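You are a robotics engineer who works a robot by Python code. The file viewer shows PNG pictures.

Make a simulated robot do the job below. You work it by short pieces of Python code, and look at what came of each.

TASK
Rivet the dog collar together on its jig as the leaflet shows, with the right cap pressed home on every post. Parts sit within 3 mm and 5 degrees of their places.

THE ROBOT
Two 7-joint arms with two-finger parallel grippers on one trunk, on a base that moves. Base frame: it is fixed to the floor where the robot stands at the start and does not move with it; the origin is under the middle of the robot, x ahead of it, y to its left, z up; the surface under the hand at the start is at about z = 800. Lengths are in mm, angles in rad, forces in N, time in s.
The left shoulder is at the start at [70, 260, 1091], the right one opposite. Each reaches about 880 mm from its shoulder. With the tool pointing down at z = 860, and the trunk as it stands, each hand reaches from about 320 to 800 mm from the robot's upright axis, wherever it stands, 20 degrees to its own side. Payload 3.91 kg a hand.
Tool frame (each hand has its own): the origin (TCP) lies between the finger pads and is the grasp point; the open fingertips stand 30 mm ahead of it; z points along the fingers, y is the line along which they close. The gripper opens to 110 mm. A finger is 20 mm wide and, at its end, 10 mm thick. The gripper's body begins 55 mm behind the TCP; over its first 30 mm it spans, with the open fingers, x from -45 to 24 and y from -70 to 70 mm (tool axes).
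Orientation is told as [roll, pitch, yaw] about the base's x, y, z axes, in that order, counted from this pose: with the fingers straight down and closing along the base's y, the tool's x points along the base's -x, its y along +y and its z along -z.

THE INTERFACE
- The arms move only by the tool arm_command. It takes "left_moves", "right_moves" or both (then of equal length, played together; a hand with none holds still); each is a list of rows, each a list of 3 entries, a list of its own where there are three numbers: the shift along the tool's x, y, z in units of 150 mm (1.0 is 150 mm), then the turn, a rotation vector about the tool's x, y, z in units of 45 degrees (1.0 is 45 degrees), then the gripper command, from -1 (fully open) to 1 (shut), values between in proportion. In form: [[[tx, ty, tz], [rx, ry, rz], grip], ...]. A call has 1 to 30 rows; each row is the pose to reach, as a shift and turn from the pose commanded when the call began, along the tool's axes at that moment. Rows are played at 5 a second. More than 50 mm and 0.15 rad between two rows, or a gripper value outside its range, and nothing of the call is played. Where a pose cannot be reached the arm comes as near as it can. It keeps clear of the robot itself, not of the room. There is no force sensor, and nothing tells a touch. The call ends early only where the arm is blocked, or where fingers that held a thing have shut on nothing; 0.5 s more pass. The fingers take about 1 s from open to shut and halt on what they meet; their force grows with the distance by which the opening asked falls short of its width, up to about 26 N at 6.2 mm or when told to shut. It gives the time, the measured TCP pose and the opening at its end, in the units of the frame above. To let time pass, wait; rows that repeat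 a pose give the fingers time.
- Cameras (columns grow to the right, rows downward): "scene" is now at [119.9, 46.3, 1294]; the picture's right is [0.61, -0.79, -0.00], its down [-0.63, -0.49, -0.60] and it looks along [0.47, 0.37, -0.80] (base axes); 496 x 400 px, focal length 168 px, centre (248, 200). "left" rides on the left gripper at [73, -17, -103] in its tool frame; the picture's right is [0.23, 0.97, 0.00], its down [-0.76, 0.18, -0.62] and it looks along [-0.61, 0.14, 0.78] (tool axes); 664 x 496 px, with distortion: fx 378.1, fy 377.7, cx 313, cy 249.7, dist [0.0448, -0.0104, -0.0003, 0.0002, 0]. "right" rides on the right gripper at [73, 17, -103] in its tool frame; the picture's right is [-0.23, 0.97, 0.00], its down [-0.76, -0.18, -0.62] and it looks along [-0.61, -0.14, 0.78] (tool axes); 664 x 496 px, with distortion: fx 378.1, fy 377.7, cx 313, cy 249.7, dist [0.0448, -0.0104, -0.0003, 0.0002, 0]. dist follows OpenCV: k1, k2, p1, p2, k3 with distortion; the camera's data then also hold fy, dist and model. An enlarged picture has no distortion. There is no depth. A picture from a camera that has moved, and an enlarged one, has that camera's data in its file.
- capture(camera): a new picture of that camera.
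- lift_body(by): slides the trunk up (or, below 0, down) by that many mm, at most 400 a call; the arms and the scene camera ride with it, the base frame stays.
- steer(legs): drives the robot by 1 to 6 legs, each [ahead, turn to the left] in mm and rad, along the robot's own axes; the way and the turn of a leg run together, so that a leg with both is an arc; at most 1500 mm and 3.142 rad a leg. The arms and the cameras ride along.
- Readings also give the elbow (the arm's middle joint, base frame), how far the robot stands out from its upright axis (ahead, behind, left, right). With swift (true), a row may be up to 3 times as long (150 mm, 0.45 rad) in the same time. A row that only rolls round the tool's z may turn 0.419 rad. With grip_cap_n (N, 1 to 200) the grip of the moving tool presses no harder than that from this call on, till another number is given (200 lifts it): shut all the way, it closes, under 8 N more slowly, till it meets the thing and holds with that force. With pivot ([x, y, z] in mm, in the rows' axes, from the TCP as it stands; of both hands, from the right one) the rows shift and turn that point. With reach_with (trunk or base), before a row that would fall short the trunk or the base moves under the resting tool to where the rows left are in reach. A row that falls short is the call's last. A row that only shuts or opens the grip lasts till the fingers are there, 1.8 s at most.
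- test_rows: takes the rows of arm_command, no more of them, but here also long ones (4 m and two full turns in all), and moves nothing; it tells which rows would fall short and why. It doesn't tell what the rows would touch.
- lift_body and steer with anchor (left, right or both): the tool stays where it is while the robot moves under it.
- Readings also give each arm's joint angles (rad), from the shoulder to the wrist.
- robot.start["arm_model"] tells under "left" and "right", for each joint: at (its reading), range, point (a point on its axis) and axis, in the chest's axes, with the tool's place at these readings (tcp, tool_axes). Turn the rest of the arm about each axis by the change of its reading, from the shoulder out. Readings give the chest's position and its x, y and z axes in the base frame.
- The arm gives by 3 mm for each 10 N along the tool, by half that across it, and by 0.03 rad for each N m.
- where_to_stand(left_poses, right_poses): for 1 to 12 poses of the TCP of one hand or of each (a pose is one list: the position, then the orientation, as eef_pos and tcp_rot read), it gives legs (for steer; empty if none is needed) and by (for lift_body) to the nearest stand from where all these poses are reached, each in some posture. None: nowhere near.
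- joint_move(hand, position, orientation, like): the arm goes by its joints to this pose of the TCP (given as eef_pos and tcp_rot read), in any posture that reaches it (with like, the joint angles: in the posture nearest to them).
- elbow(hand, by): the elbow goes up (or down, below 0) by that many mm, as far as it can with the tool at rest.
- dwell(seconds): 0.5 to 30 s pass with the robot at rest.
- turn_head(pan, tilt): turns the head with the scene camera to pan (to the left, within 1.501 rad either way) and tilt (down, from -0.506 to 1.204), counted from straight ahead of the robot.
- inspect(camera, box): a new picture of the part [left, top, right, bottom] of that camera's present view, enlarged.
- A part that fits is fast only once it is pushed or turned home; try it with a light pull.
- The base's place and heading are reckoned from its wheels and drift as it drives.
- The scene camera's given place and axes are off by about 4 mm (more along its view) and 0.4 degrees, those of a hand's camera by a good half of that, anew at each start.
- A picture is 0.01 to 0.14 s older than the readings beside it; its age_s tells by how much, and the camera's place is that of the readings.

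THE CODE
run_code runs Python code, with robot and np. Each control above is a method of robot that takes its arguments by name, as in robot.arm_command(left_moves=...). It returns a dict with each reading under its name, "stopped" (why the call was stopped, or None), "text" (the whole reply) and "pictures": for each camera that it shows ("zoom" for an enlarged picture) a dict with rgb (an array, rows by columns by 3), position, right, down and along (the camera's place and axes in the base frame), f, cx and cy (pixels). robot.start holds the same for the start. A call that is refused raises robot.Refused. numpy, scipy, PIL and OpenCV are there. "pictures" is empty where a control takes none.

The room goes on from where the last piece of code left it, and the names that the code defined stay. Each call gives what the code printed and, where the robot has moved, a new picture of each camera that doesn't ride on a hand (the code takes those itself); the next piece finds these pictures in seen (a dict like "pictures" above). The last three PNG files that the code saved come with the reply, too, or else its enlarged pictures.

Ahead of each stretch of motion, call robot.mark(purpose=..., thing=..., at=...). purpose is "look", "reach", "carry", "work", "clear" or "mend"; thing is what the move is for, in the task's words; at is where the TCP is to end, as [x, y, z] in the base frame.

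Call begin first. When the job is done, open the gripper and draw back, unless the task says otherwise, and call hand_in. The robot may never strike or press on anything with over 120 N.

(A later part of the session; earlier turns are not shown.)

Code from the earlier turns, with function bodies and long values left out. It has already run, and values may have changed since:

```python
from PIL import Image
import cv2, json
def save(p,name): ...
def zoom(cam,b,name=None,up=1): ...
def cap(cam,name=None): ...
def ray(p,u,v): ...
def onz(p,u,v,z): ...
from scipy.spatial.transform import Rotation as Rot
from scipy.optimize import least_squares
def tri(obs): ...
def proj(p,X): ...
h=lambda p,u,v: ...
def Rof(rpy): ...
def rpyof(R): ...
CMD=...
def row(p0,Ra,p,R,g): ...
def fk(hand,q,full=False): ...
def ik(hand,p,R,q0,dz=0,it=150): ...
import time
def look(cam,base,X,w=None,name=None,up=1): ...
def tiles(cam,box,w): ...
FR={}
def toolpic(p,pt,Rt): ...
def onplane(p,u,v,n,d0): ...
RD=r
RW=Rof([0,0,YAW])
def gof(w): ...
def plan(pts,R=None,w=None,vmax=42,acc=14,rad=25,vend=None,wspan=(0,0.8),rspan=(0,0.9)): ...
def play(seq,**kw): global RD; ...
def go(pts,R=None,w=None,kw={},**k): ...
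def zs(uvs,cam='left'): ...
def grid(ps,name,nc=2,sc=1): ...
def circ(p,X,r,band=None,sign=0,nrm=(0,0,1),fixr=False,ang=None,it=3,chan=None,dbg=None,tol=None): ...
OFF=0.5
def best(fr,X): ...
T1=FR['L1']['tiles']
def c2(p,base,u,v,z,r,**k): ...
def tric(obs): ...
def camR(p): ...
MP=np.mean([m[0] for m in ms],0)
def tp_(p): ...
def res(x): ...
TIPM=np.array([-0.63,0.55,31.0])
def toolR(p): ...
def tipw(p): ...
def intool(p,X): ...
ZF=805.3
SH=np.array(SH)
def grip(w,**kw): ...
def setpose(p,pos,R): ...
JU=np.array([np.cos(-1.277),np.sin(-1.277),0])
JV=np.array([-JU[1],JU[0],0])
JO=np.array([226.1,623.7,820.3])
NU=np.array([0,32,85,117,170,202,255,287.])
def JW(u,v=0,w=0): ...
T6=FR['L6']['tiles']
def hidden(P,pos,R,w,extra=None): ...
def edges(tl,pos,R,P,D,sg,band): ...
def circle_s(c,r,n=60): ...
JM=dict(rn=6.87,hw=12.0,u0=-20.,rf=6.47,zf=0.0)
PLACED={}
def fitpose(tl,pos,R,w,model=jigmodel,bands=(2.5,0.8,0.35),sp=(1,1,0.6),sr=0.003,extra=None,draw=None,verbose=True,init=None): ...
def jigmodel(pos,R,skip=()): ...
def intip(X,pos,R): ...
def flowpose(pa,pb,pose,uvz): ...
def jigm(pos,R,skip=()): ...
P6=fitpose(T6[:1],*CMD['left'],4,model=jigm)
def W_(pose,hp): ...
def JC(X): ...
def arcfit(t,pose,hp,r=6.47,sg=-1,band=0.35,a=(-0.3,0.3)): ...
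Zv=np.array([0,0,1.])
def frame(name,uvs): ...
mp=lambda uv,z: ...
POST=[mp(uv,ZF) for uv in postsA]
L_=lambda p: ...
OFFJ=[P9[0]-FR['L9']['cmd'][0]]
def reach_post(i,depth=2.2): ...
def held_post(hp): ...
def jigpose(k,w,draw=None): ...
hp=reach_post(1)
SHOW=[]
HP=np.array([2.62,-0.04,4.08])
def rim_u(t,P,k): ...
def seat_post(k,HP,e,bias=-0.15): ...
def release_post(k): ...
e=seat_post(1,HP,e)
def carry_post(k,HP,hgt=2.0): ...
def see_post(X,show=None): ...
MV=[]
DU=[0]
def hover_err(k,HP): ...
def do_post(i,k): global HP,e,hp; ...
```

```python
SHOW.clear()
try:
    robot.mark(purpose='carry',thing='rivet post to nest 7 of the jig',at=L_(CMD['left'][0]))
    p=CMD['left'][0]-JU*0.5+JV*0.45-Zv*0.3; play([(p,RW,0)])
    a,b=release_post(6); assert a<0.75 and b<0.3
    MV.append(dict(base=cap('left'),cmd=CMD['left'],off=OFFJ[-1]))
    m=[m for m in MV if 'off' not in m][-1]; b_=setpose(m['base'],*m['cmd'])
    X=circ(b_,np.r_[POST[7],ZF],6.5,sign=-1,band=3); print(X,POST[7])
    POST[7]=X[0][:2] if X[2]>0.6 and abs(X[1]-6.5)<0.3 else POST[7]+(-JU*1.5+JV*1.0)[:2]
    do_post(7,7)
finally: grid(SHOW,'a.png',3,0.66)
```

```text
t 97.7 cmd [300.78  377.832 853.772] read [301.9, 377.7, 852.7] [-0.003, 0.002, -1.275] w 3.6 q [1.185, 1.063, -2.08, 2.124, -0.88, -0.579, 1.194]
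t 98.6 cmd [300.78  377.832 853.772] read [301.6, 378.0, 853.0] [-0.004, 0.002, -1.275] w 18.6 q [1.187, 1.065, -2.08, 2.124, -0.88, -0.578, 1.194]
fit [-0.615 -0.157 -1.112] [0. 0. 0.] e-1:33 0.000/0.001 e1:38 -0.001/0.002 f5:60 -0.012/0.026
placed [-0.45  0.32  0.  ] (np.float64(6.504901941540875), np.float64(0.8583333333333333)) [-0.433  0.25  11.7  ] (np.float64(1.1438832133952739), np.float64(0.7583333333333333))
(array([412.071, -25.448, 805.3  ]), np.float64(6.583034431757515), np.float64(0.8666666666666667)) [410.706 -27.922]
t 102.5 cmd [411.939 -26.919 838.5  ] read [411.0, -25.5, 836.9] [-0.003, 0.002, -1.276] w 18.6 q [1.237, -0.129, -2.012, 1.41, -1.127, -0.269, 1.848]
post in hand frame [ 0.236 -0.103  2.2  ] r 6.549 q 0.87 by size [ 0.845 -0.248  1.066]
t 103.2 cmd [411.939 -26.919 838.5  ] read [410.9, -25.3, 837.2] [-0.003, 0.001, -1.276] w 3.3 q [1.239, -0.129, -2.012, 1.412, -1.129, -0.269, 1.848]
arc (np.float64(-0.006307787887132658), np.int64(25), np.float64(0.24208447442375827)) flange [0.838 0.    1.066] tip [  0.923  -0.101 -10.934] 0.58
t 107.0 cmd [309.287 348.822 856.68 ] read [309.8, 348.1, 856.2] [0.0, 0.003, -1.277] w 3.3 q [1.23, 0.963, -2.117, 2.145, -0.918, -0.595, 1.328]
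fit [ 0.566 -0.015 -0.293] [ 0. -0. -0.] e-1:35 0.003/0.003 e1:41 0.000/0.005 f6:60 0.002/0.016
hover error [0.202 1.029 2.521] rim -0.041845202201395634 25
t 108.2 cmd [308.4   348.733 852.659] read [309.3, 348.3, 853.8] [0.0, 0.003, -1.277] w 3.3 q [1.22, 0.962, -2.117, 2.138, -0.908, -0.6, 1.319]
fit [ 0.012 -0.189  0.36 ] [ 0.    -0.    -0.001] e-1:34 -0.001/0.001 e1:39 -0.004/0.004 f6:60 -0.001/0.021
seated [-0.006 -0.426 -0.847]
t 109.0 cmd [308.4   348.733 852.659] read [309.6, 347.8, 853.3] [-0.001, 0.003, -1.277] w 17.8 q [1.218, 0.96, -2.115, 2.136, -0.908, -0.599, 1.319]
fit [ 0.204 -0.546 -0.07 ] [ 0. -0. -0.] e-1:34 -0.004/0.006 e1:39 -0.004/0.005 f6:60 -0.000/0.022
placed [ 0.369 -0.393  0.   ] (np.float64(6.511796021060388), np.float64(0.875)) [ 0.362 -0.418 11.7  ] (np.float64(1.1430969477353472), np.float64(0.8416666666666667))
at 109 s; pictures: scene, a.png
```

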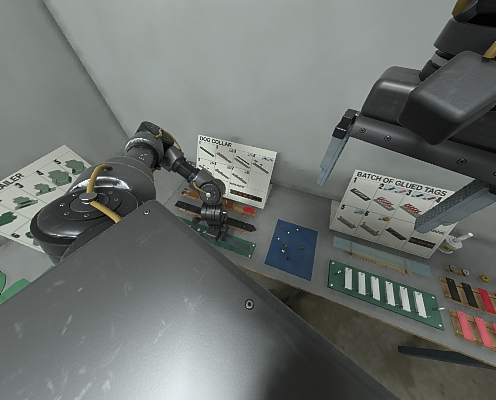

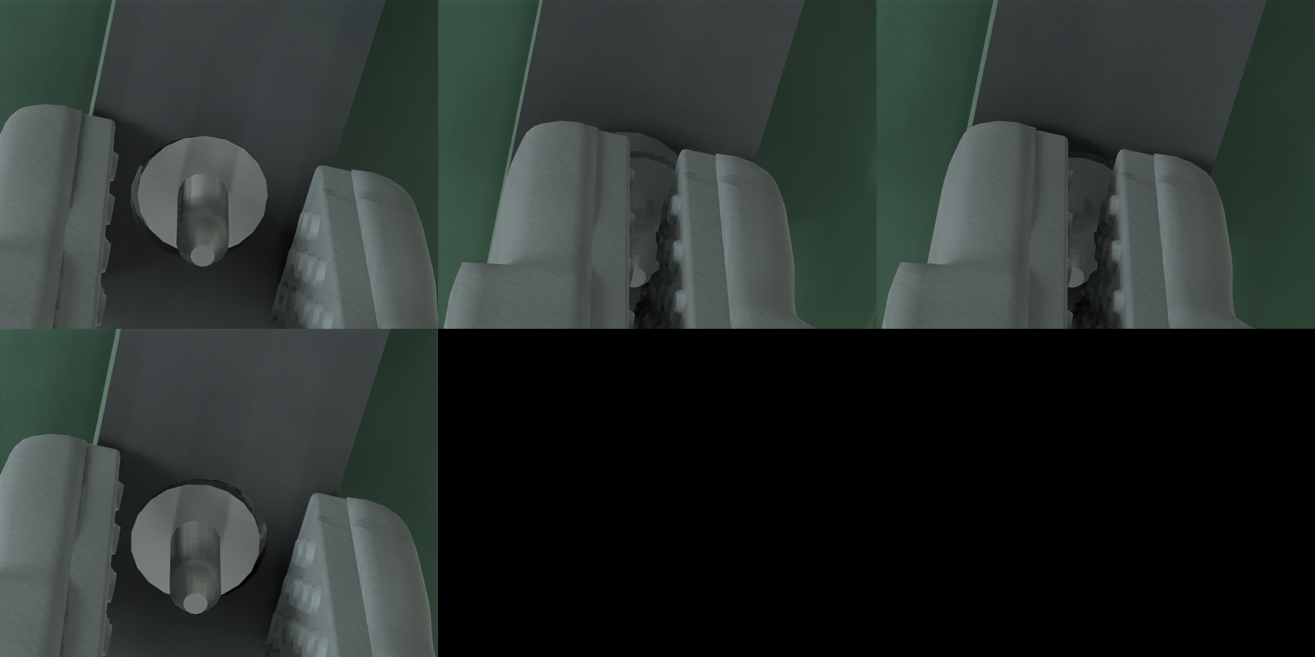

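```python
def rect(ps,u0,u1,v0,v1,z,sc=8,name=None,step=10):
    U,V=np.meshgrid(np.arange(u0,u1,1/sc),np.arange(v1,v0,-1/sc)); X=JO+U[...,None]*JU+V[...,None]*JV; X[...,2]=z
    out=np.zeros(U.shape+(3,),np.uint8)
    for p in ps:
        uv=(proj(p,X.reshape(-1,3))-OFF).astype(np.float32).reshape(U.shape+(2,)); H,W=p['rgb'].shape[:2]
        m=(uv[...,0]>0)&(uv[...,1]>0)&(uv[...,0]<W-1)&(uv[...,1]<H-1)
        out[m]=cv2.remap(p['rgb'],uv[...,0],uv[...,1],cv2.INTER_CUBIC)[m]
    out=np.clip(out*1.3,0,255).astype(np.uint8)
    for u in np.arange(np.ceil(u0/step)*step,u1,step): x=int((u-u0)*sc); cv2.line(out,(x,0),(x,8),(255,255,0)); cv2.putText(out,'%d'%u,(x-10,22),0,0.4,(255,255,0))
    for v in np.arange(np.ceil(v0/step)*step,v1,step): y=int((v1-v)*sc); cv2.line(out,(0,y),(8,y),(255,255,0)); cv2.putText(out,'%d'%v,(10,y+4),0,0.4,(255,255,0))
    if name: Image.fromarray(out).save(name)
    return out
JM_=[m for m in MV if 'off' in m]
pv=lambda m:setpose(m['base'],m['cmd'][0]+m.get('off',0),m['cmd'][1])
rect([pv(JM_[1])],135,275,-45,150,814.5,6,'a.png')
m=JM_[-1]; pose=(m['cmd'][0]+m['off'],RW); b=pv(m); dbg=[]
tt=[setpose(t,*pose) for t in zs([tuple(proj(b,SH[6])[0]),tuple(proj(b,SH[7])[0])])]
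for z in (814,815,816):
    H7=circ(tt[0],np.r_[SH[6][:2],z],2.92,sign=1,band=2.5); H8=circ(tt[1],np.r_[SH[7][:2],z],2.92,sign=1,band=2.5)
    H1=circ(setpose(T6[4],*P6),onz(setpose(T6[4],*P6),434,588-498,z),2.92,sign=0,band=0.5); H2=circ(setpose(T6[4],*P6),onz(setpose(T6[4],*P6),231,912-498,z),2.92,sign=1); H3=circ(setpose(T6[5],*P6),onz(setpose(T6[5],*P6),1037-664,738-498,z),2.92,sign=1)
    print(z,[(JC(x[0]).round(2),round(x[1],2)) for x in (H1,H2,H3,H7,H8)])
grid(tt,'b.png'); print({k:JC(v)-[NU[k],0,0] for k,v in PLACED.items()})
```

```text
814 [(array([-14.72, 100.24,  -6.3 ]), np.float64(2.94)), (array([ 17.4 , 100.35,  -6.3 ]), np.float64(2.94)), (array([ 70.71, 100.54,  -6.3 ]), np.float64(2.94)), (array([240.08, 100.2 ,  -6.3 ]), np.float64(2.95)), (array([272.17, 100.3 ,  -6.3 ]), np.float64(2.95))]
815 [(array([-15.06,  99.54,  -5.3 ]), np.float64(2.93)), (array([16.86, 99.66, -5.3 ]), np.float64(2.92)), (array([69.87, 99.84, -5.3 ]), np.float64(2.93)), (array([239.9 ,  99.36,  -5.3 ]), np.float64(2.93)), (array([271.77,  99.47,  -5.3 ]), np.float64(2.92))]
816 [(array([-15.41,  98.85,  -4.3 ]), np.float64(2.91)), (array([16.34, 98.96, -4.3 ]), np.float64(2.91)), (array([69.03, 99.14, -4.3 ]), np.float64(2.91)), (array([239.72,  98.53,  -4.3 ]), np.float64(2.91)), (array([271.36,  98.64,  -4.3 ]), np.float64(2.9))]
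{0: array([-0.15, -0.02,  0.  ]), 1: array([ 0.362, -0.289,  0.   ]), 2: array([ 0.109, -0.32 ,  0.   ]), 3: array([0.387, 0.142, 0.   ]), 4: array([-0.408, -0.057,  0.   ]), 5: array([0.542, 0.482, 0.   ]), 6: array([-0.45,  0.32,  0.  ]), 7: array([ 0.411, -0.393,  0.   ])}
at 109 s; pictures: a.png, b.png
```

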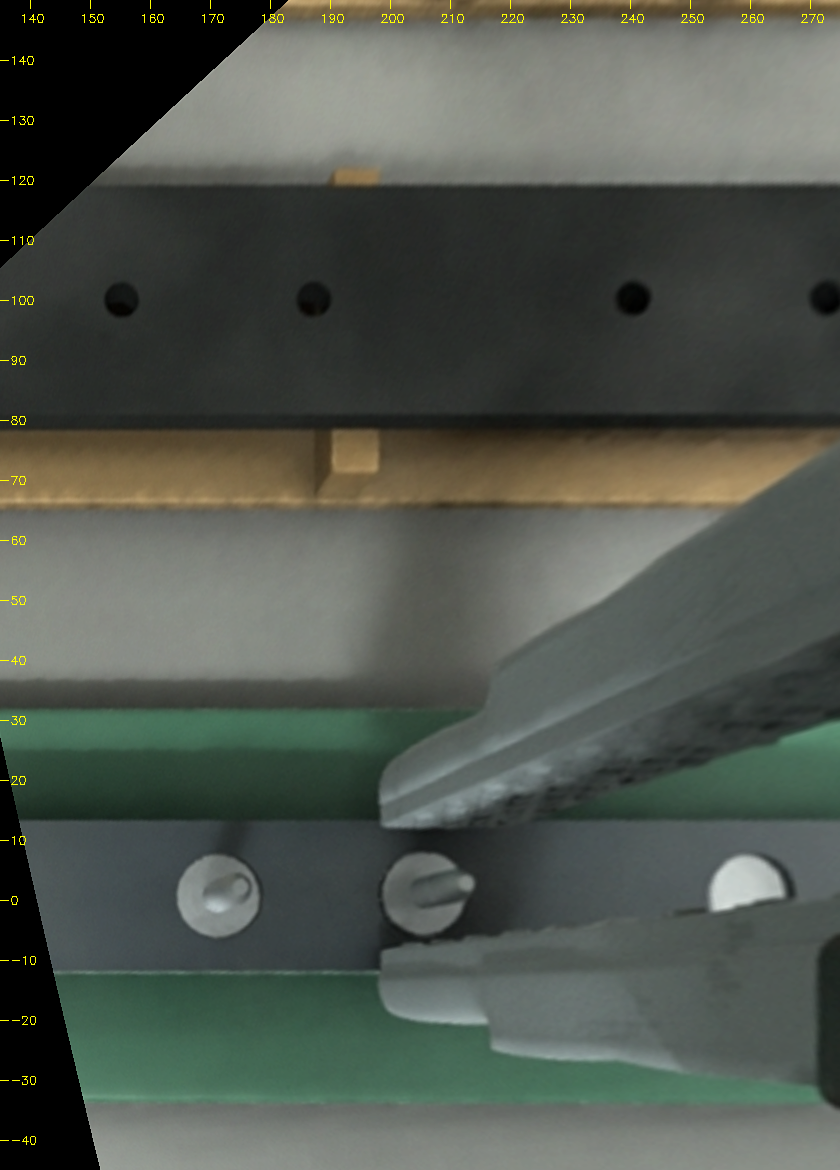

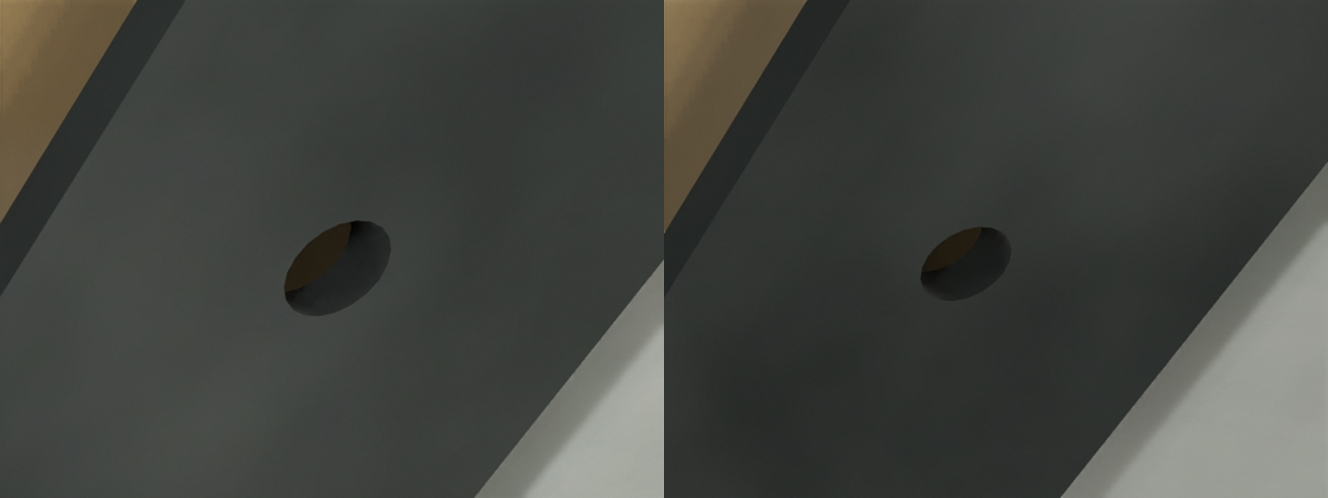

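```python
RJ=Rof([0,0,-1.277])
tgt=JW(178.5,100,807.6-820.3)-RJ@TIPM-np.array([-0.2,0,-0.7]); p=CMD['left'][0]
robot.mark(purpose='reach',thing='black strap on its rack',at=L_(tgt))
go([p+Zv*35,np.r_[tgt[:2],p[2]+30],tgt],R=RJ,w=52,rad=25,vmax=30,acc=9,wspan=(0,0.6))
time.sleep(0.5); Lg=cap('left','a.png')
```

```text
t 111.7 cmd [372.998 482.251 839.3  ] read [371.7, 482.0, 838.7] [-0.001, 0.001, -1.277] w 52.3 q [1.262, 1.143, -2.089, 1.752, -0.791, -0.26, 0.831]
at 112 s; pictures: scene, a.png
```

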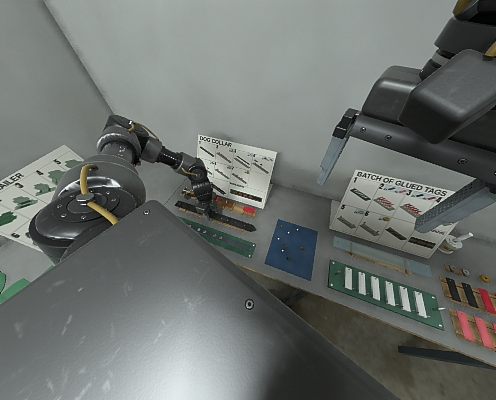

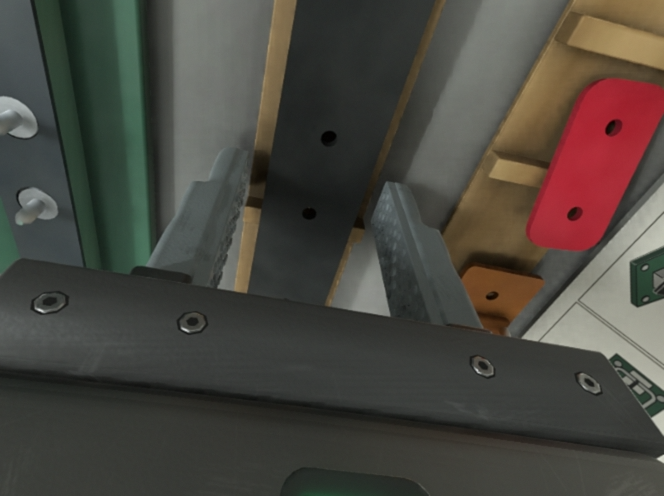

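```python
FR['Lg']=dict(base=Lg,rd=RD,cmd=CMD['left'],tiles=zs([(612,120),(575,213),(500,295),(30,120),(40,205),(520,170)]))
def platemodel(us,top,hw,ua,ub,rh=2.925,hsign=0):
    def m(pos,R):
        Ps=[];Ds=[];sg=[];lab=[]
        def add(P,D,s,l): Ps.append(P);Ds.append(np.broadcast_to(D,P.shape));sg.append(np.broadcast_to(s,len(P)));lab.extend([l]*len(P))
        for i,u in enumerate(us):
            P,D=circle_s(JW(u,0,top),rh); add(P,D,hsign,'h%d'%i)
        for s in (-1,1): add(np.array([JW(u,s*hw,top) for u in np.arange(ua,ub,1.0)]),JV*s,0,'e%d'%s)
        return np.concatenate(Ps),np.concatenate(Ds),np.concatenate(sg),np.array(lab)
    return m
TS=3.2
strapm=platemodel(NU,TS,19,-15,400,hsign=1)
STU=[(300,40),(415,40),(305,130),(385,130),(312,215),(295,275)]
def strappose(w,draw=None,init=None):
    t=zs(STU); p0=JW(193.5,0,TS-7)-RJ@TIPM
    if init is None: init=(p0,RJ)
    P=fitpose(t,*init,w,model=strapm,bands=(2,0.7,0.3),sp=(2,2,2),sr=0.02,draw=draw)
    print('tip in strap frame',JC(W_(P,[0,0,0])),'rot (u,v,z)',Rot.from_matrix(P[1]@RJ.T).as_rotvec()@np.c_[JU,JV,Zv]*1000)
    return P
SP0=strappose(52,'a.png')
e=JC(W_(SP0,[0,0,0])); assert abs(e[1])<1.5 and e[0]<196
grip(0); time.sleep(0.5); SP1=strappose(38,'b.png',SP0)
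```

```text
fit [ 0.    -0.085  0.971] [ 0.     0.01  -0.002] e-1:95 0.007/0.008 e1:100 0.002/0.011 h4:60 0.003/0.017 h5:60 0.001/0.019
tip in strap frame [193.581  -0.025  -2.829] rot (u,v,z) [-9.2    2.919 -2.128]
t 112.7 cmd [372.998 482.251 839.3  ] read [371.4, 482.2, 838.8] [-0.004, 0.001, -1.276] w 37.1 q [1.264, 1.145, -2.087, 1.752, -0.792, -0.258, 0.831]
fit [ 0.046 -0.182 -0.226] [-0.002  0.002 -0.   ] e-1:47 0.001/0.003 e1:81 0.002/0.011 h4:60 0.009/0.016 h5:60 0.004/0.019
tip in strap frame [193.769  -0.034  -3.055] rot (u,v,z) [-11.4     2.009  -2.358]
at 113 s; pictures: scene, a.png, b.png
```

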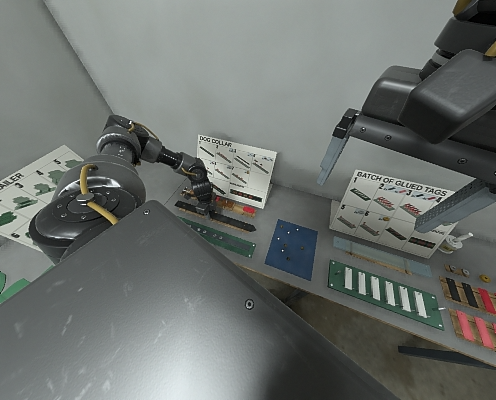

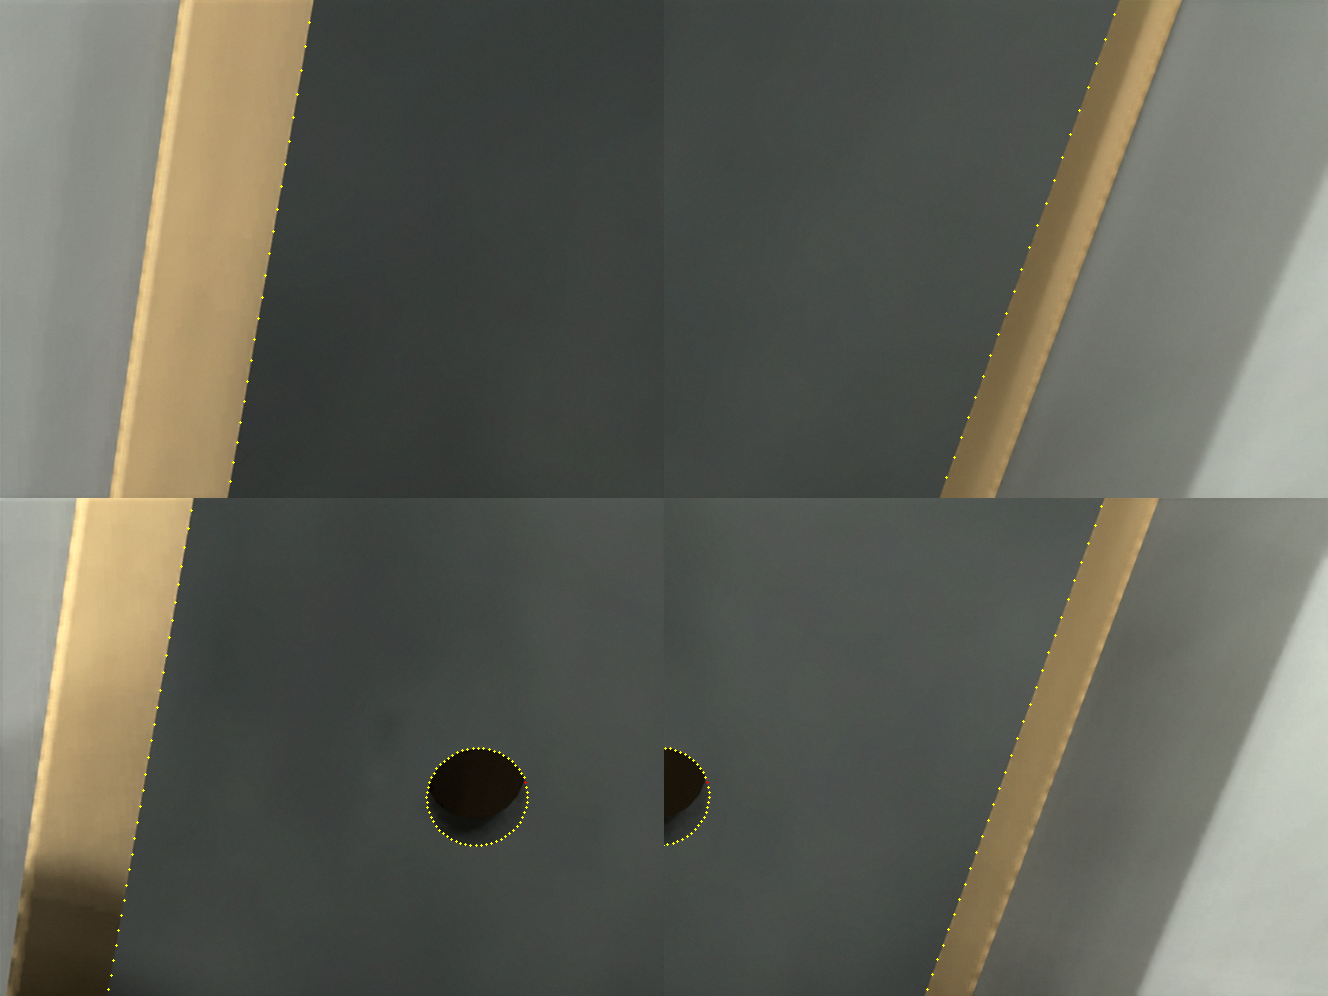

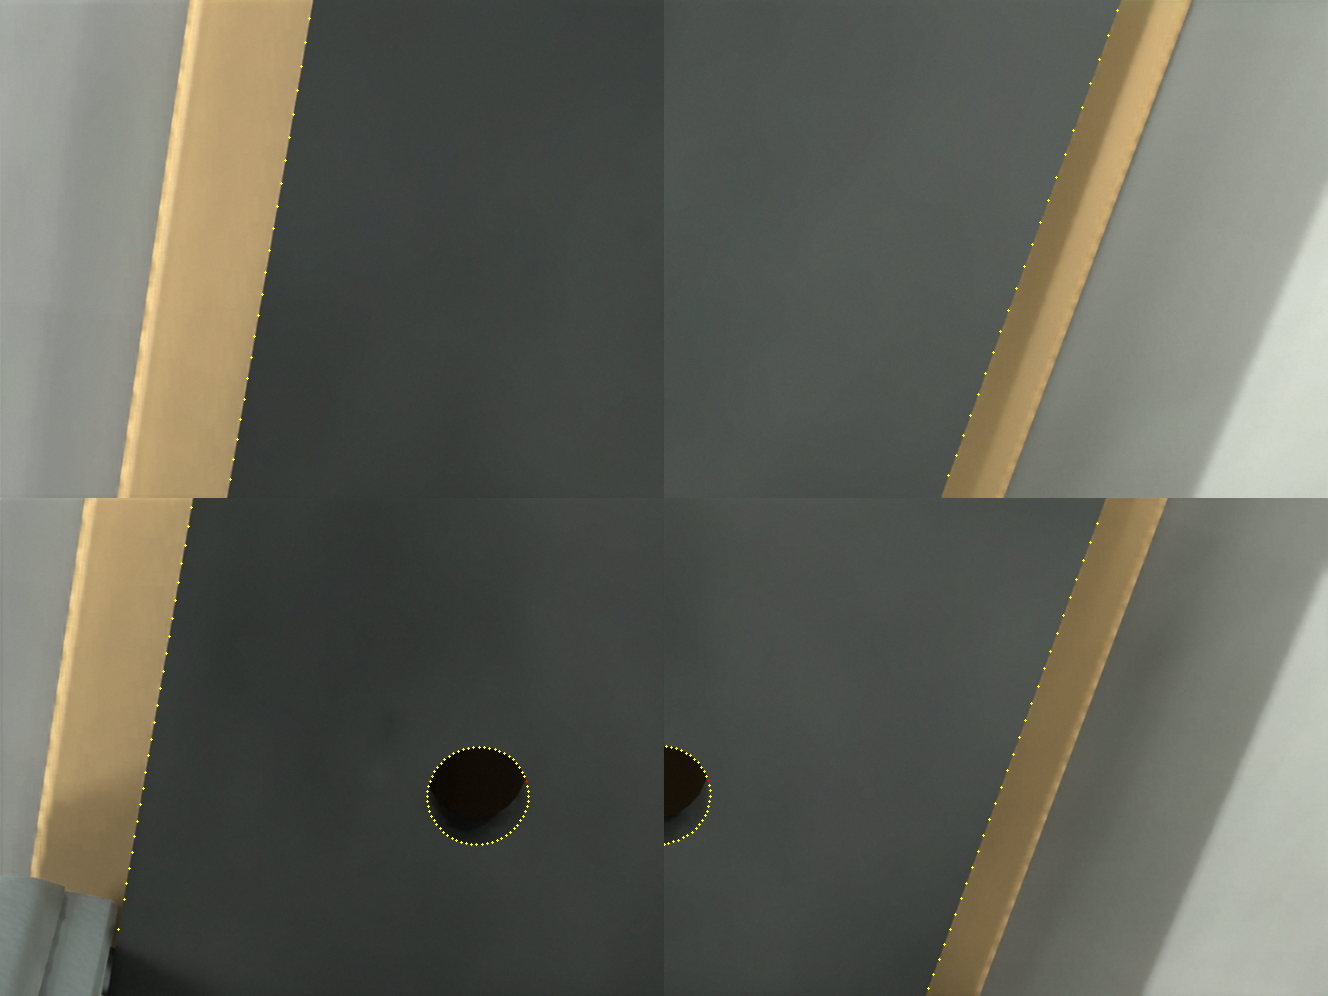

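```python
offm=np.array([-0.4,0.1,-0.7])
tipS=JC(W_(SP1,[0,0,0]))
home=JW(*tipS)-RJ@TIPM-offm; p=CMD['left'][0]
robot.mark(purpose='carry',thing='black strap onto the eight posts',at=L_(home))
go([np.r_[p[:2],home[2]+38],home+Zv*40,home+Zv*24],rad=22,vmax=20,acc=5)
time.sleep(0.5); Lh=cap('left','a.png'); SP2=strappose(38,None,SP1)
zoom('scene',[176,200,262,266],'b.png',2);
```

```text
t 115.6 cmd [281.872 438.568 872.945] read [279.9, 439.6, 872.6] [-0.004, 0.001, -1.276] w 37.1 q [1.25, 1.272, -2.119, 2.136, -0.838, -0.504, 0.988]
fit [ 0.015 -0.007 -0.04 ] [ 0.001 -0.     0.   ] e-1:48 0.001/0.014 e1:81 0.002/0.011 h4:60 0.015/0.019 h5:42 -0.014/0.017
tip in strap frame [193.78   -0.021  -3.094] rot (u,v,z) [-11.114   2.579  -2.194]
at 116 s; pictures: scene, a.png, b.png
```

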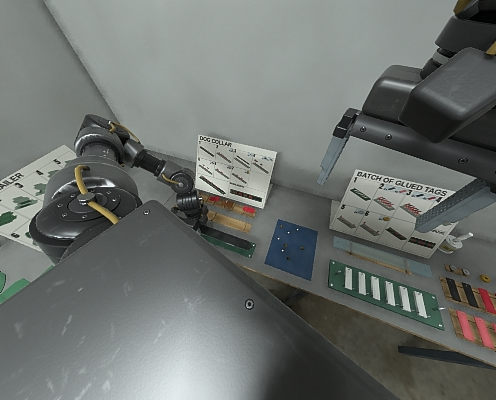

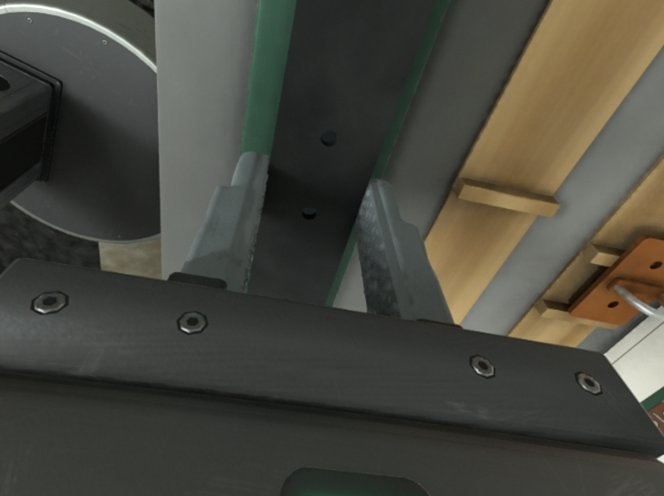

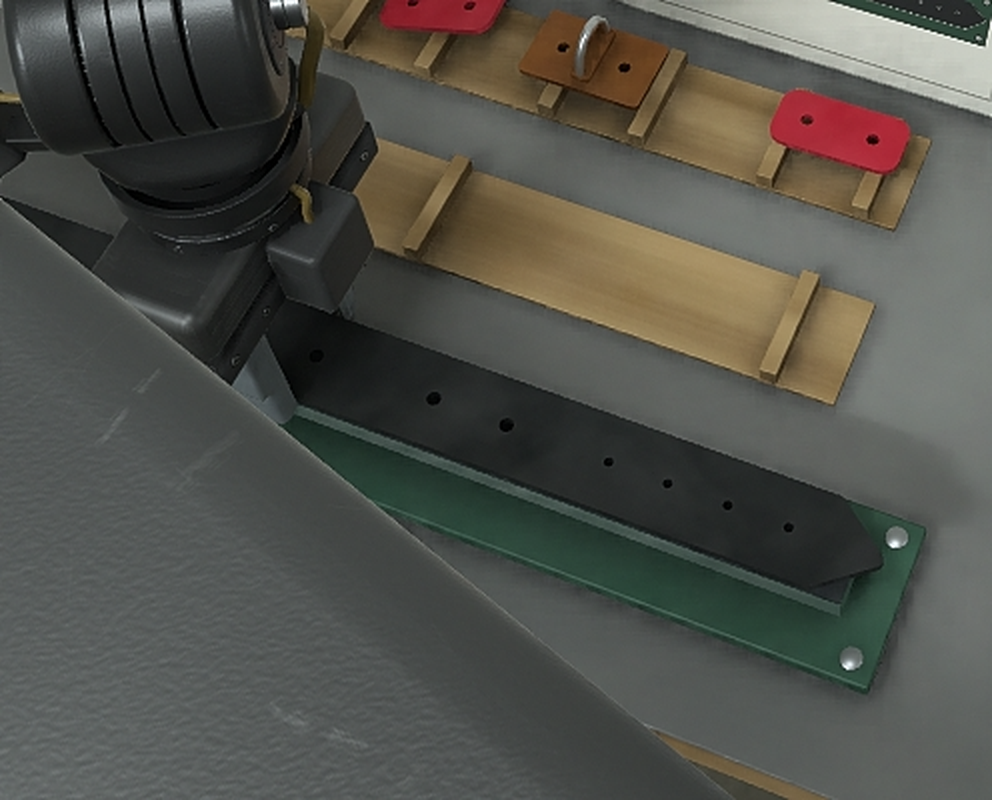

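```python
def linem(tl,pose,A_,B_,D,sg,w,band=1.5):
    n=max(int(np.linalg.norm(B_-A_)),12); s=np.linspace(0,1,n); P=A_+np.outer(s,B_-A_); k=~hidden(P,*pose,w); P=P[k]; s=s[k]; Dd=np.tile(D,(len(P),1))
    rays,ok=edges(tl,*pose,P,Dd,np.full(len(P),sg),band); C=pose[0]+pose[1]@MP; d=rays[ok]@pose[1].T
    if ok.sum()<4: return None
    E=C+d*((P[ok,2]-C[2])/d[:,2])[:,None]; e=(E-P[ok])@D; x=(s[ok]-1)*np.linalg.norm(B_-A_)
    c=least_squares(lambda c:c[0]+c[1]*x-e,[np.median(e),0],loss='cauchy',f_scale=0.05).x
    return 'n%d med %.2f end %.2f slope %.1f'%(ok.sum(),np.median(e),c[0],c[1]*1000)
def lines(tl,pose,w):
    print(' L',linem(tl,pose,JW(110,-33,-14.3),JW(190,-33,-14.3),-JV,1,w,3),'| R',linem(tl,pose,JW(110,33,-14.3),JW(190,33,-14.3),JV,0,w,2.0),
      '| rail',linem(tl,pose,JW(199.8,74,-8.9),JW(199.8,79,-8.9),JU,-1,w,1.5),'| railend',linem(tl,pose,JW(193,73,-8.9),JW(199,73,-8.9),-JV,-1,w,1.5))
for m in JM_[:2]: lines([m['base']],(m['cmd'][0]+m['off'],m['cmd'][1]),18)
th=zs([(255,40),(245,120),(440,40),(400,130),(480,195),(540,205)])
lines(th,(CMD['left'][0]+offm,RJ),38); lines([Lh],(CMD['left'][0]+offm,RJ),38)
grid([th[0],th[2],th[3],th[4]],'a.png')
print(fitpose(T1[:2],*FR['L1']['cmd'],110,model=lambda p,R:(lambda P,D,s,l:(P[np.char.startswith(l,'e')],D[np.char.startswith(l,'e')],s[np.char.startswith(l,'e')],l[np.char.startswith(l,'e')]))(*jigm(p,R)),sp=(2,2,2))[0])
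```

```text
L n69 med 0.10 end 0.41 slope 6.1 | R n46 med 1.50 end 1.48 slope -0.3 | rail n12 med -0.70 end -0.70 slope 1.1 | railend n12 med -0.32 end -0.54 slope -44.7
 L n38 med 0.13 end 0.29 slope 5.7 | R n50 med 1.55 end 1.53 slope -0.4 | rail n12 med -0.27 end -0.23 slope 26.6 | railend n12 med -0.17 end -0.17 slope -1.0
 L n48 med -0.51 end -0.50 slope 0.9 | R None | rail n10 med -0.41 end -0.37 slope 14.0 | railend n11 med -1.41 end -1.41 slope -0.3
 L n46 med -0.90 end -0.78 slope 4.5 | R n10 med 0.87 end -0.27 slope -22.1 | rail n10 med -0.41 end -0.38 slope 21.7 | railend None
fit [-0.451 -0.137  1.04 ] [-0.  0.  0.] e-1:106 0.002/0.019 e1:106 -0.002/0.015
[ 349.56   419.864 1031.041]
at 116 s; pictures: a.png
```

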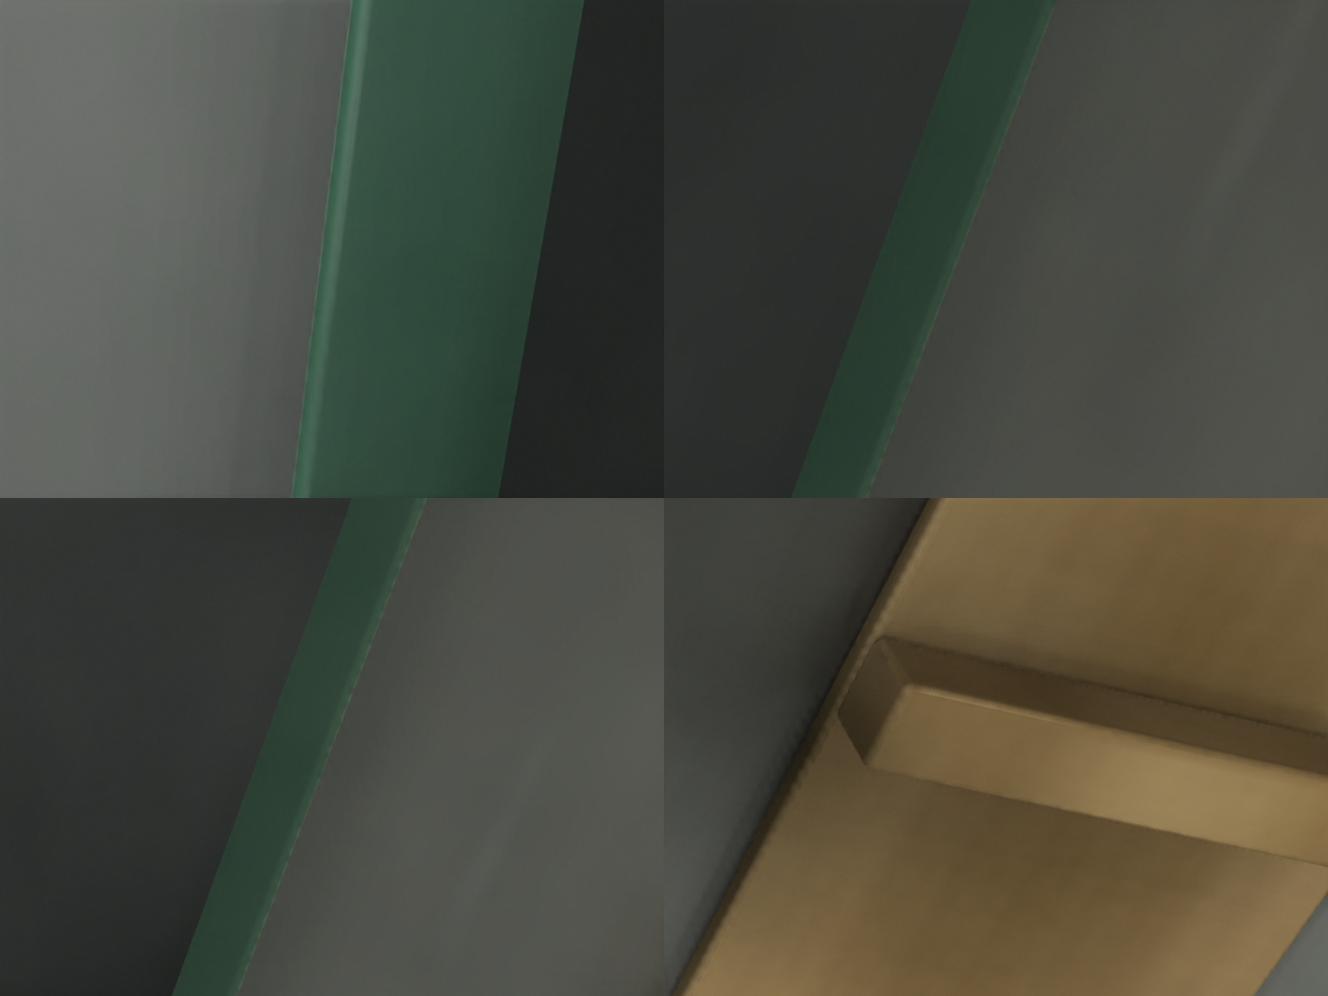

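```python
P1f=fitpose(T1[:2],*FR['L1']['cmd'],110,model=jigm,sp=(2,2,2)); P6=fitpose(T6[:1],*FR['L6']['cmd'],4,model=jigm)
for wz in (-14.3,-13):
    print(wz,'L1',linem(T1[:2],P1f,JW(200,-33.7,wz),JW(300,-33.7,wz),-JV,1,110,1.5),linem(T1[:2],P1f,JW(200,33.7,wz),JW(300,33.7,wz),JV,0,110,1.5),'L6',linem(T6[3:4],P6,JW(-65,33.7,wz),JW(-35,33.7,wz),JV,0,4,1.5))
    c=(CMD['left'][0]+offm,RJ)
    print('  now',linem(th,c,JW(110,-33.7,wz),JW(190,-33.7,wz),-JV,1,38,2.5),linem(th,c,JW(110,33.7,wz),JW(190,33.7,wz),JV,0,38,3))
```

```text
fit [-0.255 -0.531  0.916] [ 0.001  0.001 -0.   ] e-1:106 -0.020/0.024 e1:106 -0.005/0.012 f5:37 -0.064/0.083 f6:32 0.029/0.120 f7:20 -0.049/0.122
fit [-1.57  -0.153 -0.84 ] [-0.001  0.001  0.001] e-1:19 0.014/0.014 e1:19 0.042/0.042 end:31 -0.006/0.006 f0:42 0.158/0.168
-14.3 L1 n91 med -0.06 end -0.05 slope 0.2 None L6 n27 med 1.03 end 1.08 slope 2.1
  now n48 med -1.20 end -1.20 slope 0.9 n57 med 1.99 end 2.10 slope 2.5
-13 L1 n91 med -0.35 end -0.36 slope -0.0 n11 med 0.91 end 0.89 slope -0.7 L6 n27 med 0.65 end 0.70 slope 2.7
  now n48 med -1.30 end -1.29 slope 1.5 n59 med 1.61 end 1.67 slope 2.2
at 116 s; pictures: none, as the robot has not moved
```

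```python
PL_=dict(PLACED); PLACED.clear()
P1f=fitpose(T1[:2],*FR['L1']['cmd'],110,model=jigm,sp=(2,2,2),sr=0.0015); P6=fitpose(T6[:1],*FR['L6']['cmd'],4,model=jigm,sr=0.0015)
PLACED.update(PL_)
for wz in (-14.3,-13,-12):
    print(wz,'L1',linem(T1[:2],P1f,JW(200,-33.7,wz),JW(300,-33.7,wz),-JV,1,110,1.5),linem(T1[:2],P1f,JW(200,34.7,wz),JW(300,34.7,wz),JV,-1,110,1.5),'L6',linem(T6[3:4],P6,JW(-65,34.7,wz),JW(-35,34.7,wz),JV,0,4,1.5))
    print('  now',linem(th,c,JW(110,-33.7,wz),JW(190,-33.7,wz),-JV,1,38,2.5),linem(th,c,JW(110,34.7,wz),JW(190,34.7,wz),JV,0,38,3))
```

```text
fit [-0.602  0.079  0.914] [0.001 0.    0.   ] e-1:106 -0.002/0.021 e1:107 -0.010/0.011 m6:18 -0.026/0.026 m7:21 0.027/0.051 n5:12 0.118/0.118 n6:27 0.066/0.066 n7:28 -0.021/0.060
fit [-1.575 -0.219 -1.022] [0. 0. 0.] e-1:19 0.020/0.020 e1:19 0.003/0.003 end:31 -0.001/0.019 m0:5 0.022/0.023 n0:27 -0.021/0.021
-14.3 L1 n91 med -0.06 end -0.07 slope 0.1 n100 med 0.77 end 0.77 slope 0.4 L6 n27 med 0.06 end 0.08 slope 1.1
  now n48 med -1.20 end -1.20 slope 0.9 n60 med 1.02 end 1.08 slope 2.1
-13 L1 n91 med -0.38 end -0.36 slope 0.3 n100 med 0.80 end 0.80 slope 0.4 L6 n26 med -0.33 end -0.31 slope 1.0
  now n48 med -1.30 end -1.29 slope 1.5 n59 med 0.62 end 0.68 slope 2.3
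-12 L1 n91 med -0.61 end -0.60 slope 0.1 n100 med 0.79 end 0.82 slope 0.5 L6 n26 med -0.64 end -0.61 slope 1.3
  now n48 med -1.42 end -1.40 slope 0.9 n60 med 0.32 end 0.36 slope 2.2
at 116 s; pictures: none, as the robot has not moved
```

```python
ts=zs(STU); SP=fitpose(ts,JW(*tipS)-RJ@TIPM,RJ,38,model=strapm,bands=(1,0.5,0.3),sp=(2,2,2),sr=np.array([0.0005,0.0005,0.01]))
tipS=JC(W_(SP,[0,0,0])); yz=Rot.from_matrix(SP[1]@RJ.T).as_rotvec()[2]; print(tipS,yz)
RS=Rot.from_rotvec([0,0,yz+0.0003]).as_matrix()@RJ
offs=offm-JV*0.95
tg=JW(*tipS)-RS@TIPM-offs+Zv*13.4
go([tg],R=RS,vmax=4,acc=1.5)
time.sleep(0.5)
def strapcheck(offs):
    th=zs([(245,40),(235,120),(450,40),(410,130),(490,205),(325,138),(312,215)]); c=(CMD['left'][0]+offs,CMD['left'][1])
    print('L',linem(th,c,JW(110,-33.8,-15),JW(190,-33.8,-15),-JV,1,38,1.5),'R',linem(th,c,JW(110,34.97,-15),JW(190,34.97,-15),JV,0,38,1.5),
      'rail',linem(th,c,JW(199.3,74,-8.9),JW(199.3,90,-8.9),JU,-1,38,1.5),'end',linem(th,c,JW(193,73.25,-8.9),JW(199,73.25,-8.9),-JV,-1,38,1.5))
    return th
th=strapcheck(offs)
grid([np.clip(t['rgb']*2.,0,255).astype(np.uint8) for t in th[5:]],'a.png')
```

```text
fit [ 0.086 -0.067 -0.157] [ 0.     0.    -0.003] e-1:48 0.000/0.017 e1:82 0.003/0.012 h4:60 0.015/0.016 h5:42 -0.015/0.032
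[193.858   0.03   -3.212] -0.002769788617852726
t 117.1 cmd [282.869 438.778 862.188] read [282.1, 438.6, 861.5] [-0.004, 0.001, -1.276] w 37.1 q [1.222, 1.257, -2.119, 2.107, -0.803, -0.506, 0.967]
L n49 med 0.02 end 0.08 slope 4.1 R n61 med -0.37 end -0.36 slope 0.3 rail n16 med 0.14 end 0.17 slope 6.5 end n12 med 0.24 end -0.16 slope -83.4
at 117 s; pictures: scene, a.png
```

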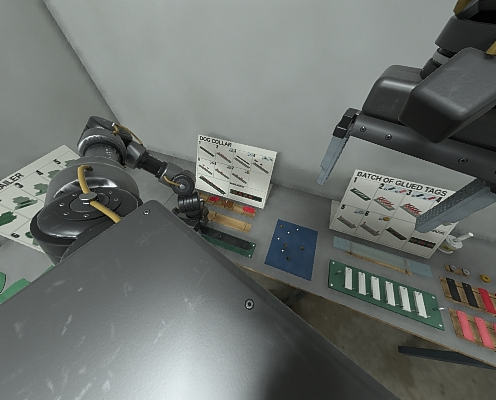

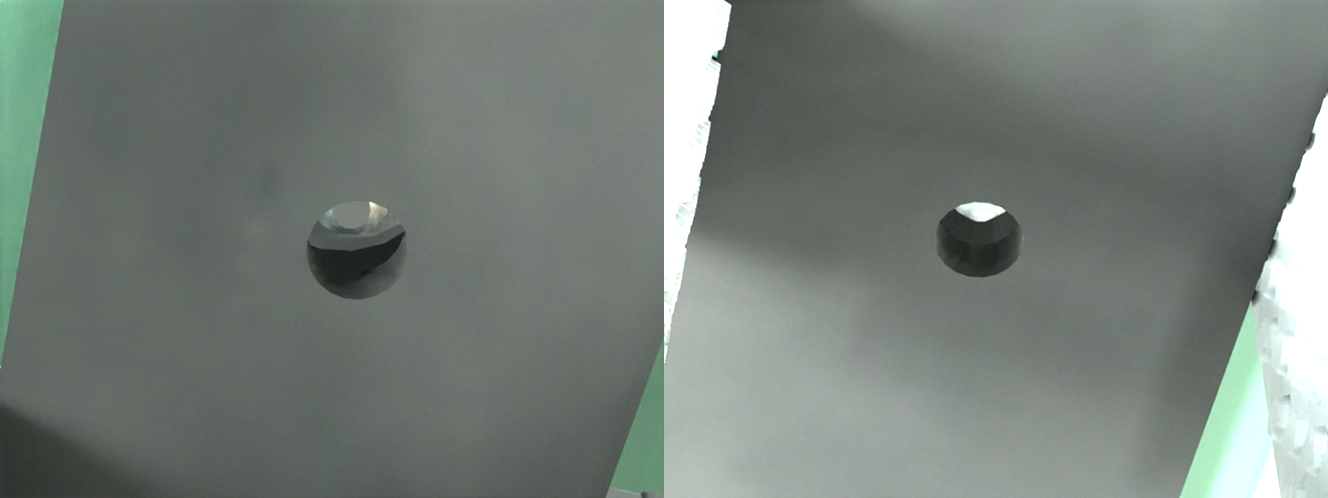

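```python
c=(CMD['left'][0]+offs,RJ); t=setpose(th[5],*c)
X=circ(t,onz(t,352,215,JO[2]+11.7),1.14,band=0.3,fixr=True); d=JC(X[0])-JC(PLACED[4]); print(d,X[2])
assert np.hypot(*d[:2])<0.8
p=CMD['left'][0]+JU*d[0]*0.7+JV*d[1]*0.7; offs=offs-JU*d[0]*0.7-JV*d[1]*0.7
play([(p-Zv*z,RS,0) for z in (0.6,1.5,2.5,3.5,4.5,5.5,6.5)])
time.sleep(0.5); th=strapcheck(offs); SP3=strappose(38,None,SP1)
grid([np.clip(t['rgb']*1.6,0,255).astype(np.uint8) for t in th[5:]],'a.png'); zoom('scene',[196,220,258,266],'b.png',2);
```

```text
[-0.038 -0.347 11.7  ] 0.49166666666666664
t 118.8 cmd [282.629 438.733 855.688] read [282.1, 438.7, 855.6] [-0.002, 0.001, -1.276] w 37.1 q [1.236, 1.241, -2.162, 2.087, -0.766, -0.506, 0.958]
L n49 med 0.64 end 0.76 slope 4.9 R n59 med -1.15 end -1.12 slope 0.7 rail n16 med -0.10 end -0.07 slope 6.4 end n12 med 1.13 end 1.16 slope -2.9
fit [ 0.014 -0.011 -0.032] [0.    0.001 0.   ] e-1:48 -0.000/0.004 e1:81 0.003/0.011 h4:60 0.016/0.017 h5:36 -0.010/0.011
tip in strap frame [193.784  -0.024  -3.087] rot (u,v,z) [-11.851   2.455  -2.176]
at 119 s; pictures: scene, a.png, b.png
```

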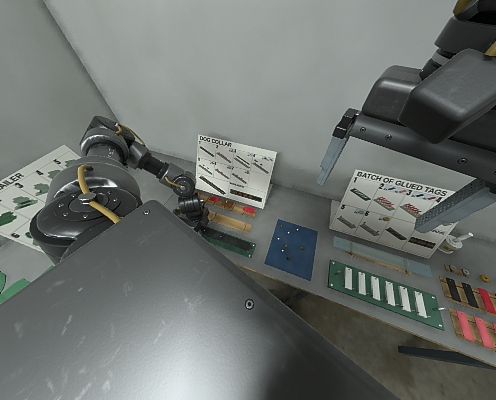

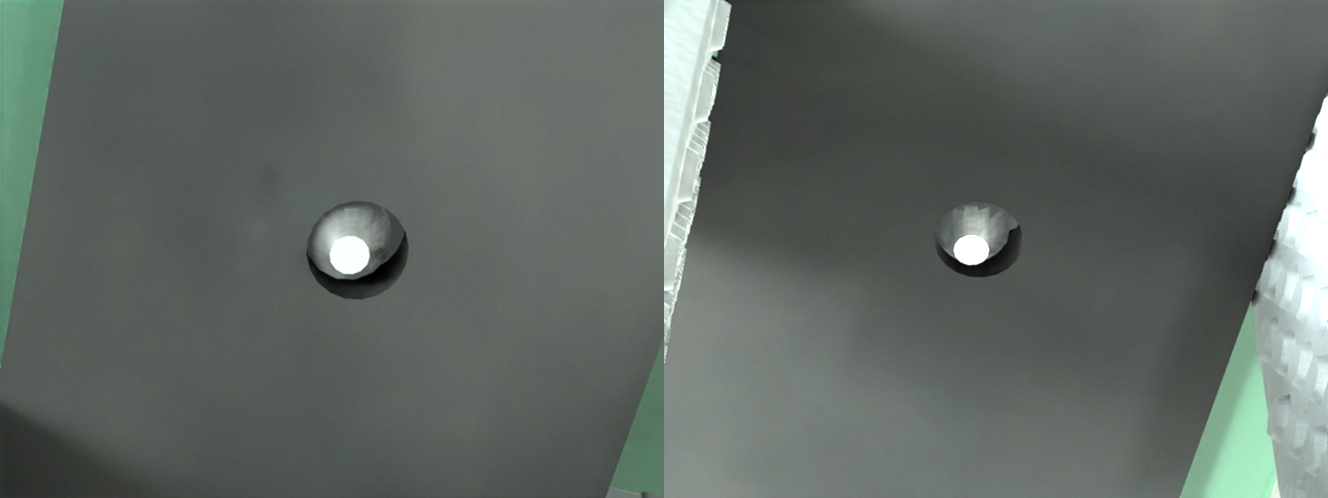

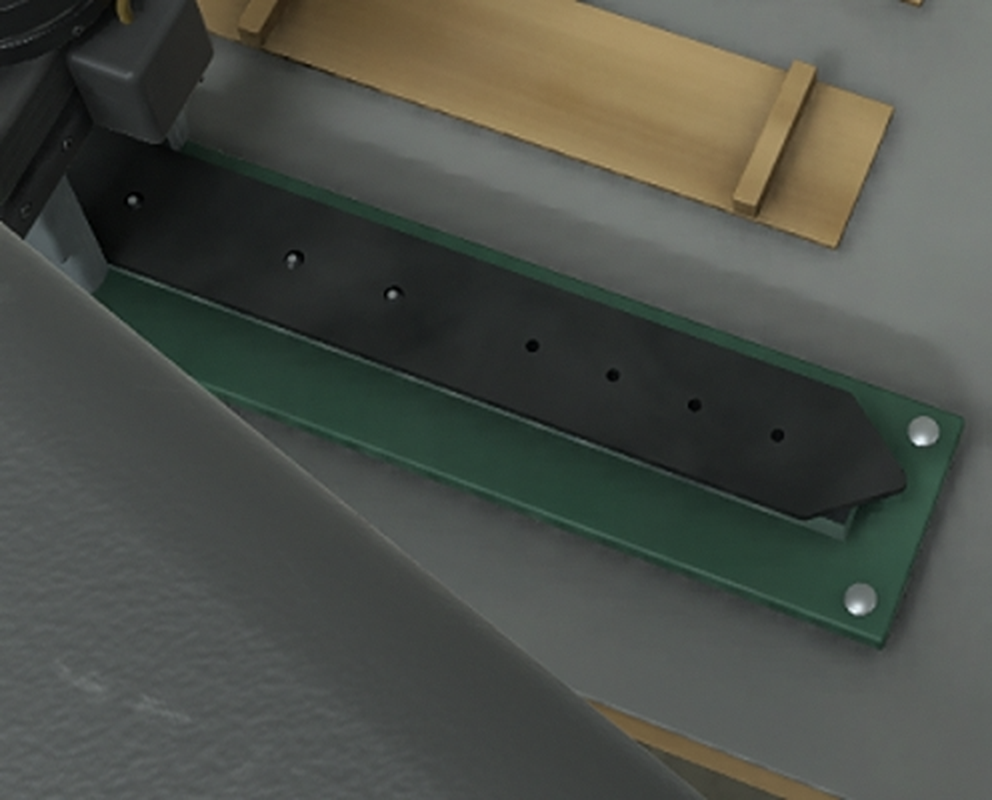

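```python
p=CMD['left'][0]-JV*0.8; offs=offs+JV*0.8+Zv*0.8
play([(p-Zv*z,RS,0) for z in (0.3,1.2,2.6,4.2,5.8,7.0,7.6)])
time.sleep(0.5); th=strapcheck(offs); SP3=strappose(38,None,SP1)
for i,k in ((5,4),(6,5)):
    t=setpose(th[i],*SP3); X=circ(t,JW(NU[k],0,11.7),1.14,band=1.0,sign=-1); print(JC(X[0]),X[1:])
grid([np.clip(t['rgb']*1.6,0,255).astype(np.uint8) for t in th[5:]],'a.png'); zoom('scene',[196,220,258,266],'b.png',2);
```

```text
t 120.3 cmd [281.863 438.501 848.088] read [281.6, 438.3, 849.6] [-0.004, 0.001, -1.276] w 37.1 q [1.215, 1.23, -2.162, 2.072, -0.744, -0.508, 0.948]
L n50 med -0.58 end -0.53 slope 4.7 R n55 med 0.12 end 0.12 slope -0.0 rail n16 med -0.33 end -0.29 slope 5.7 end n12 med 0.01 end -0.08 slope -33.0
fit [ 0.082 -0.057 -0.202] [ 0.004 -0.005  0.001] e-1:48 -0.000/0.002 e1:81 -0.001/0.004 h4:39 0.009/0.011 h5:28 -0.038/0.098
tip in strap frame [193.847   0.029  -3.257] rot (u,v,z) [-5.752  4.607 -1.744]
[169.551   0.046  11.7  ] (np.float64(1.1318655950814798), np.float64(0.85))
[201.274   0.046  11.7  ] (np.float64(1.1391296188626845), np.float64(1.0))
at 120 s; pictures: scene, a.png, b.png
```

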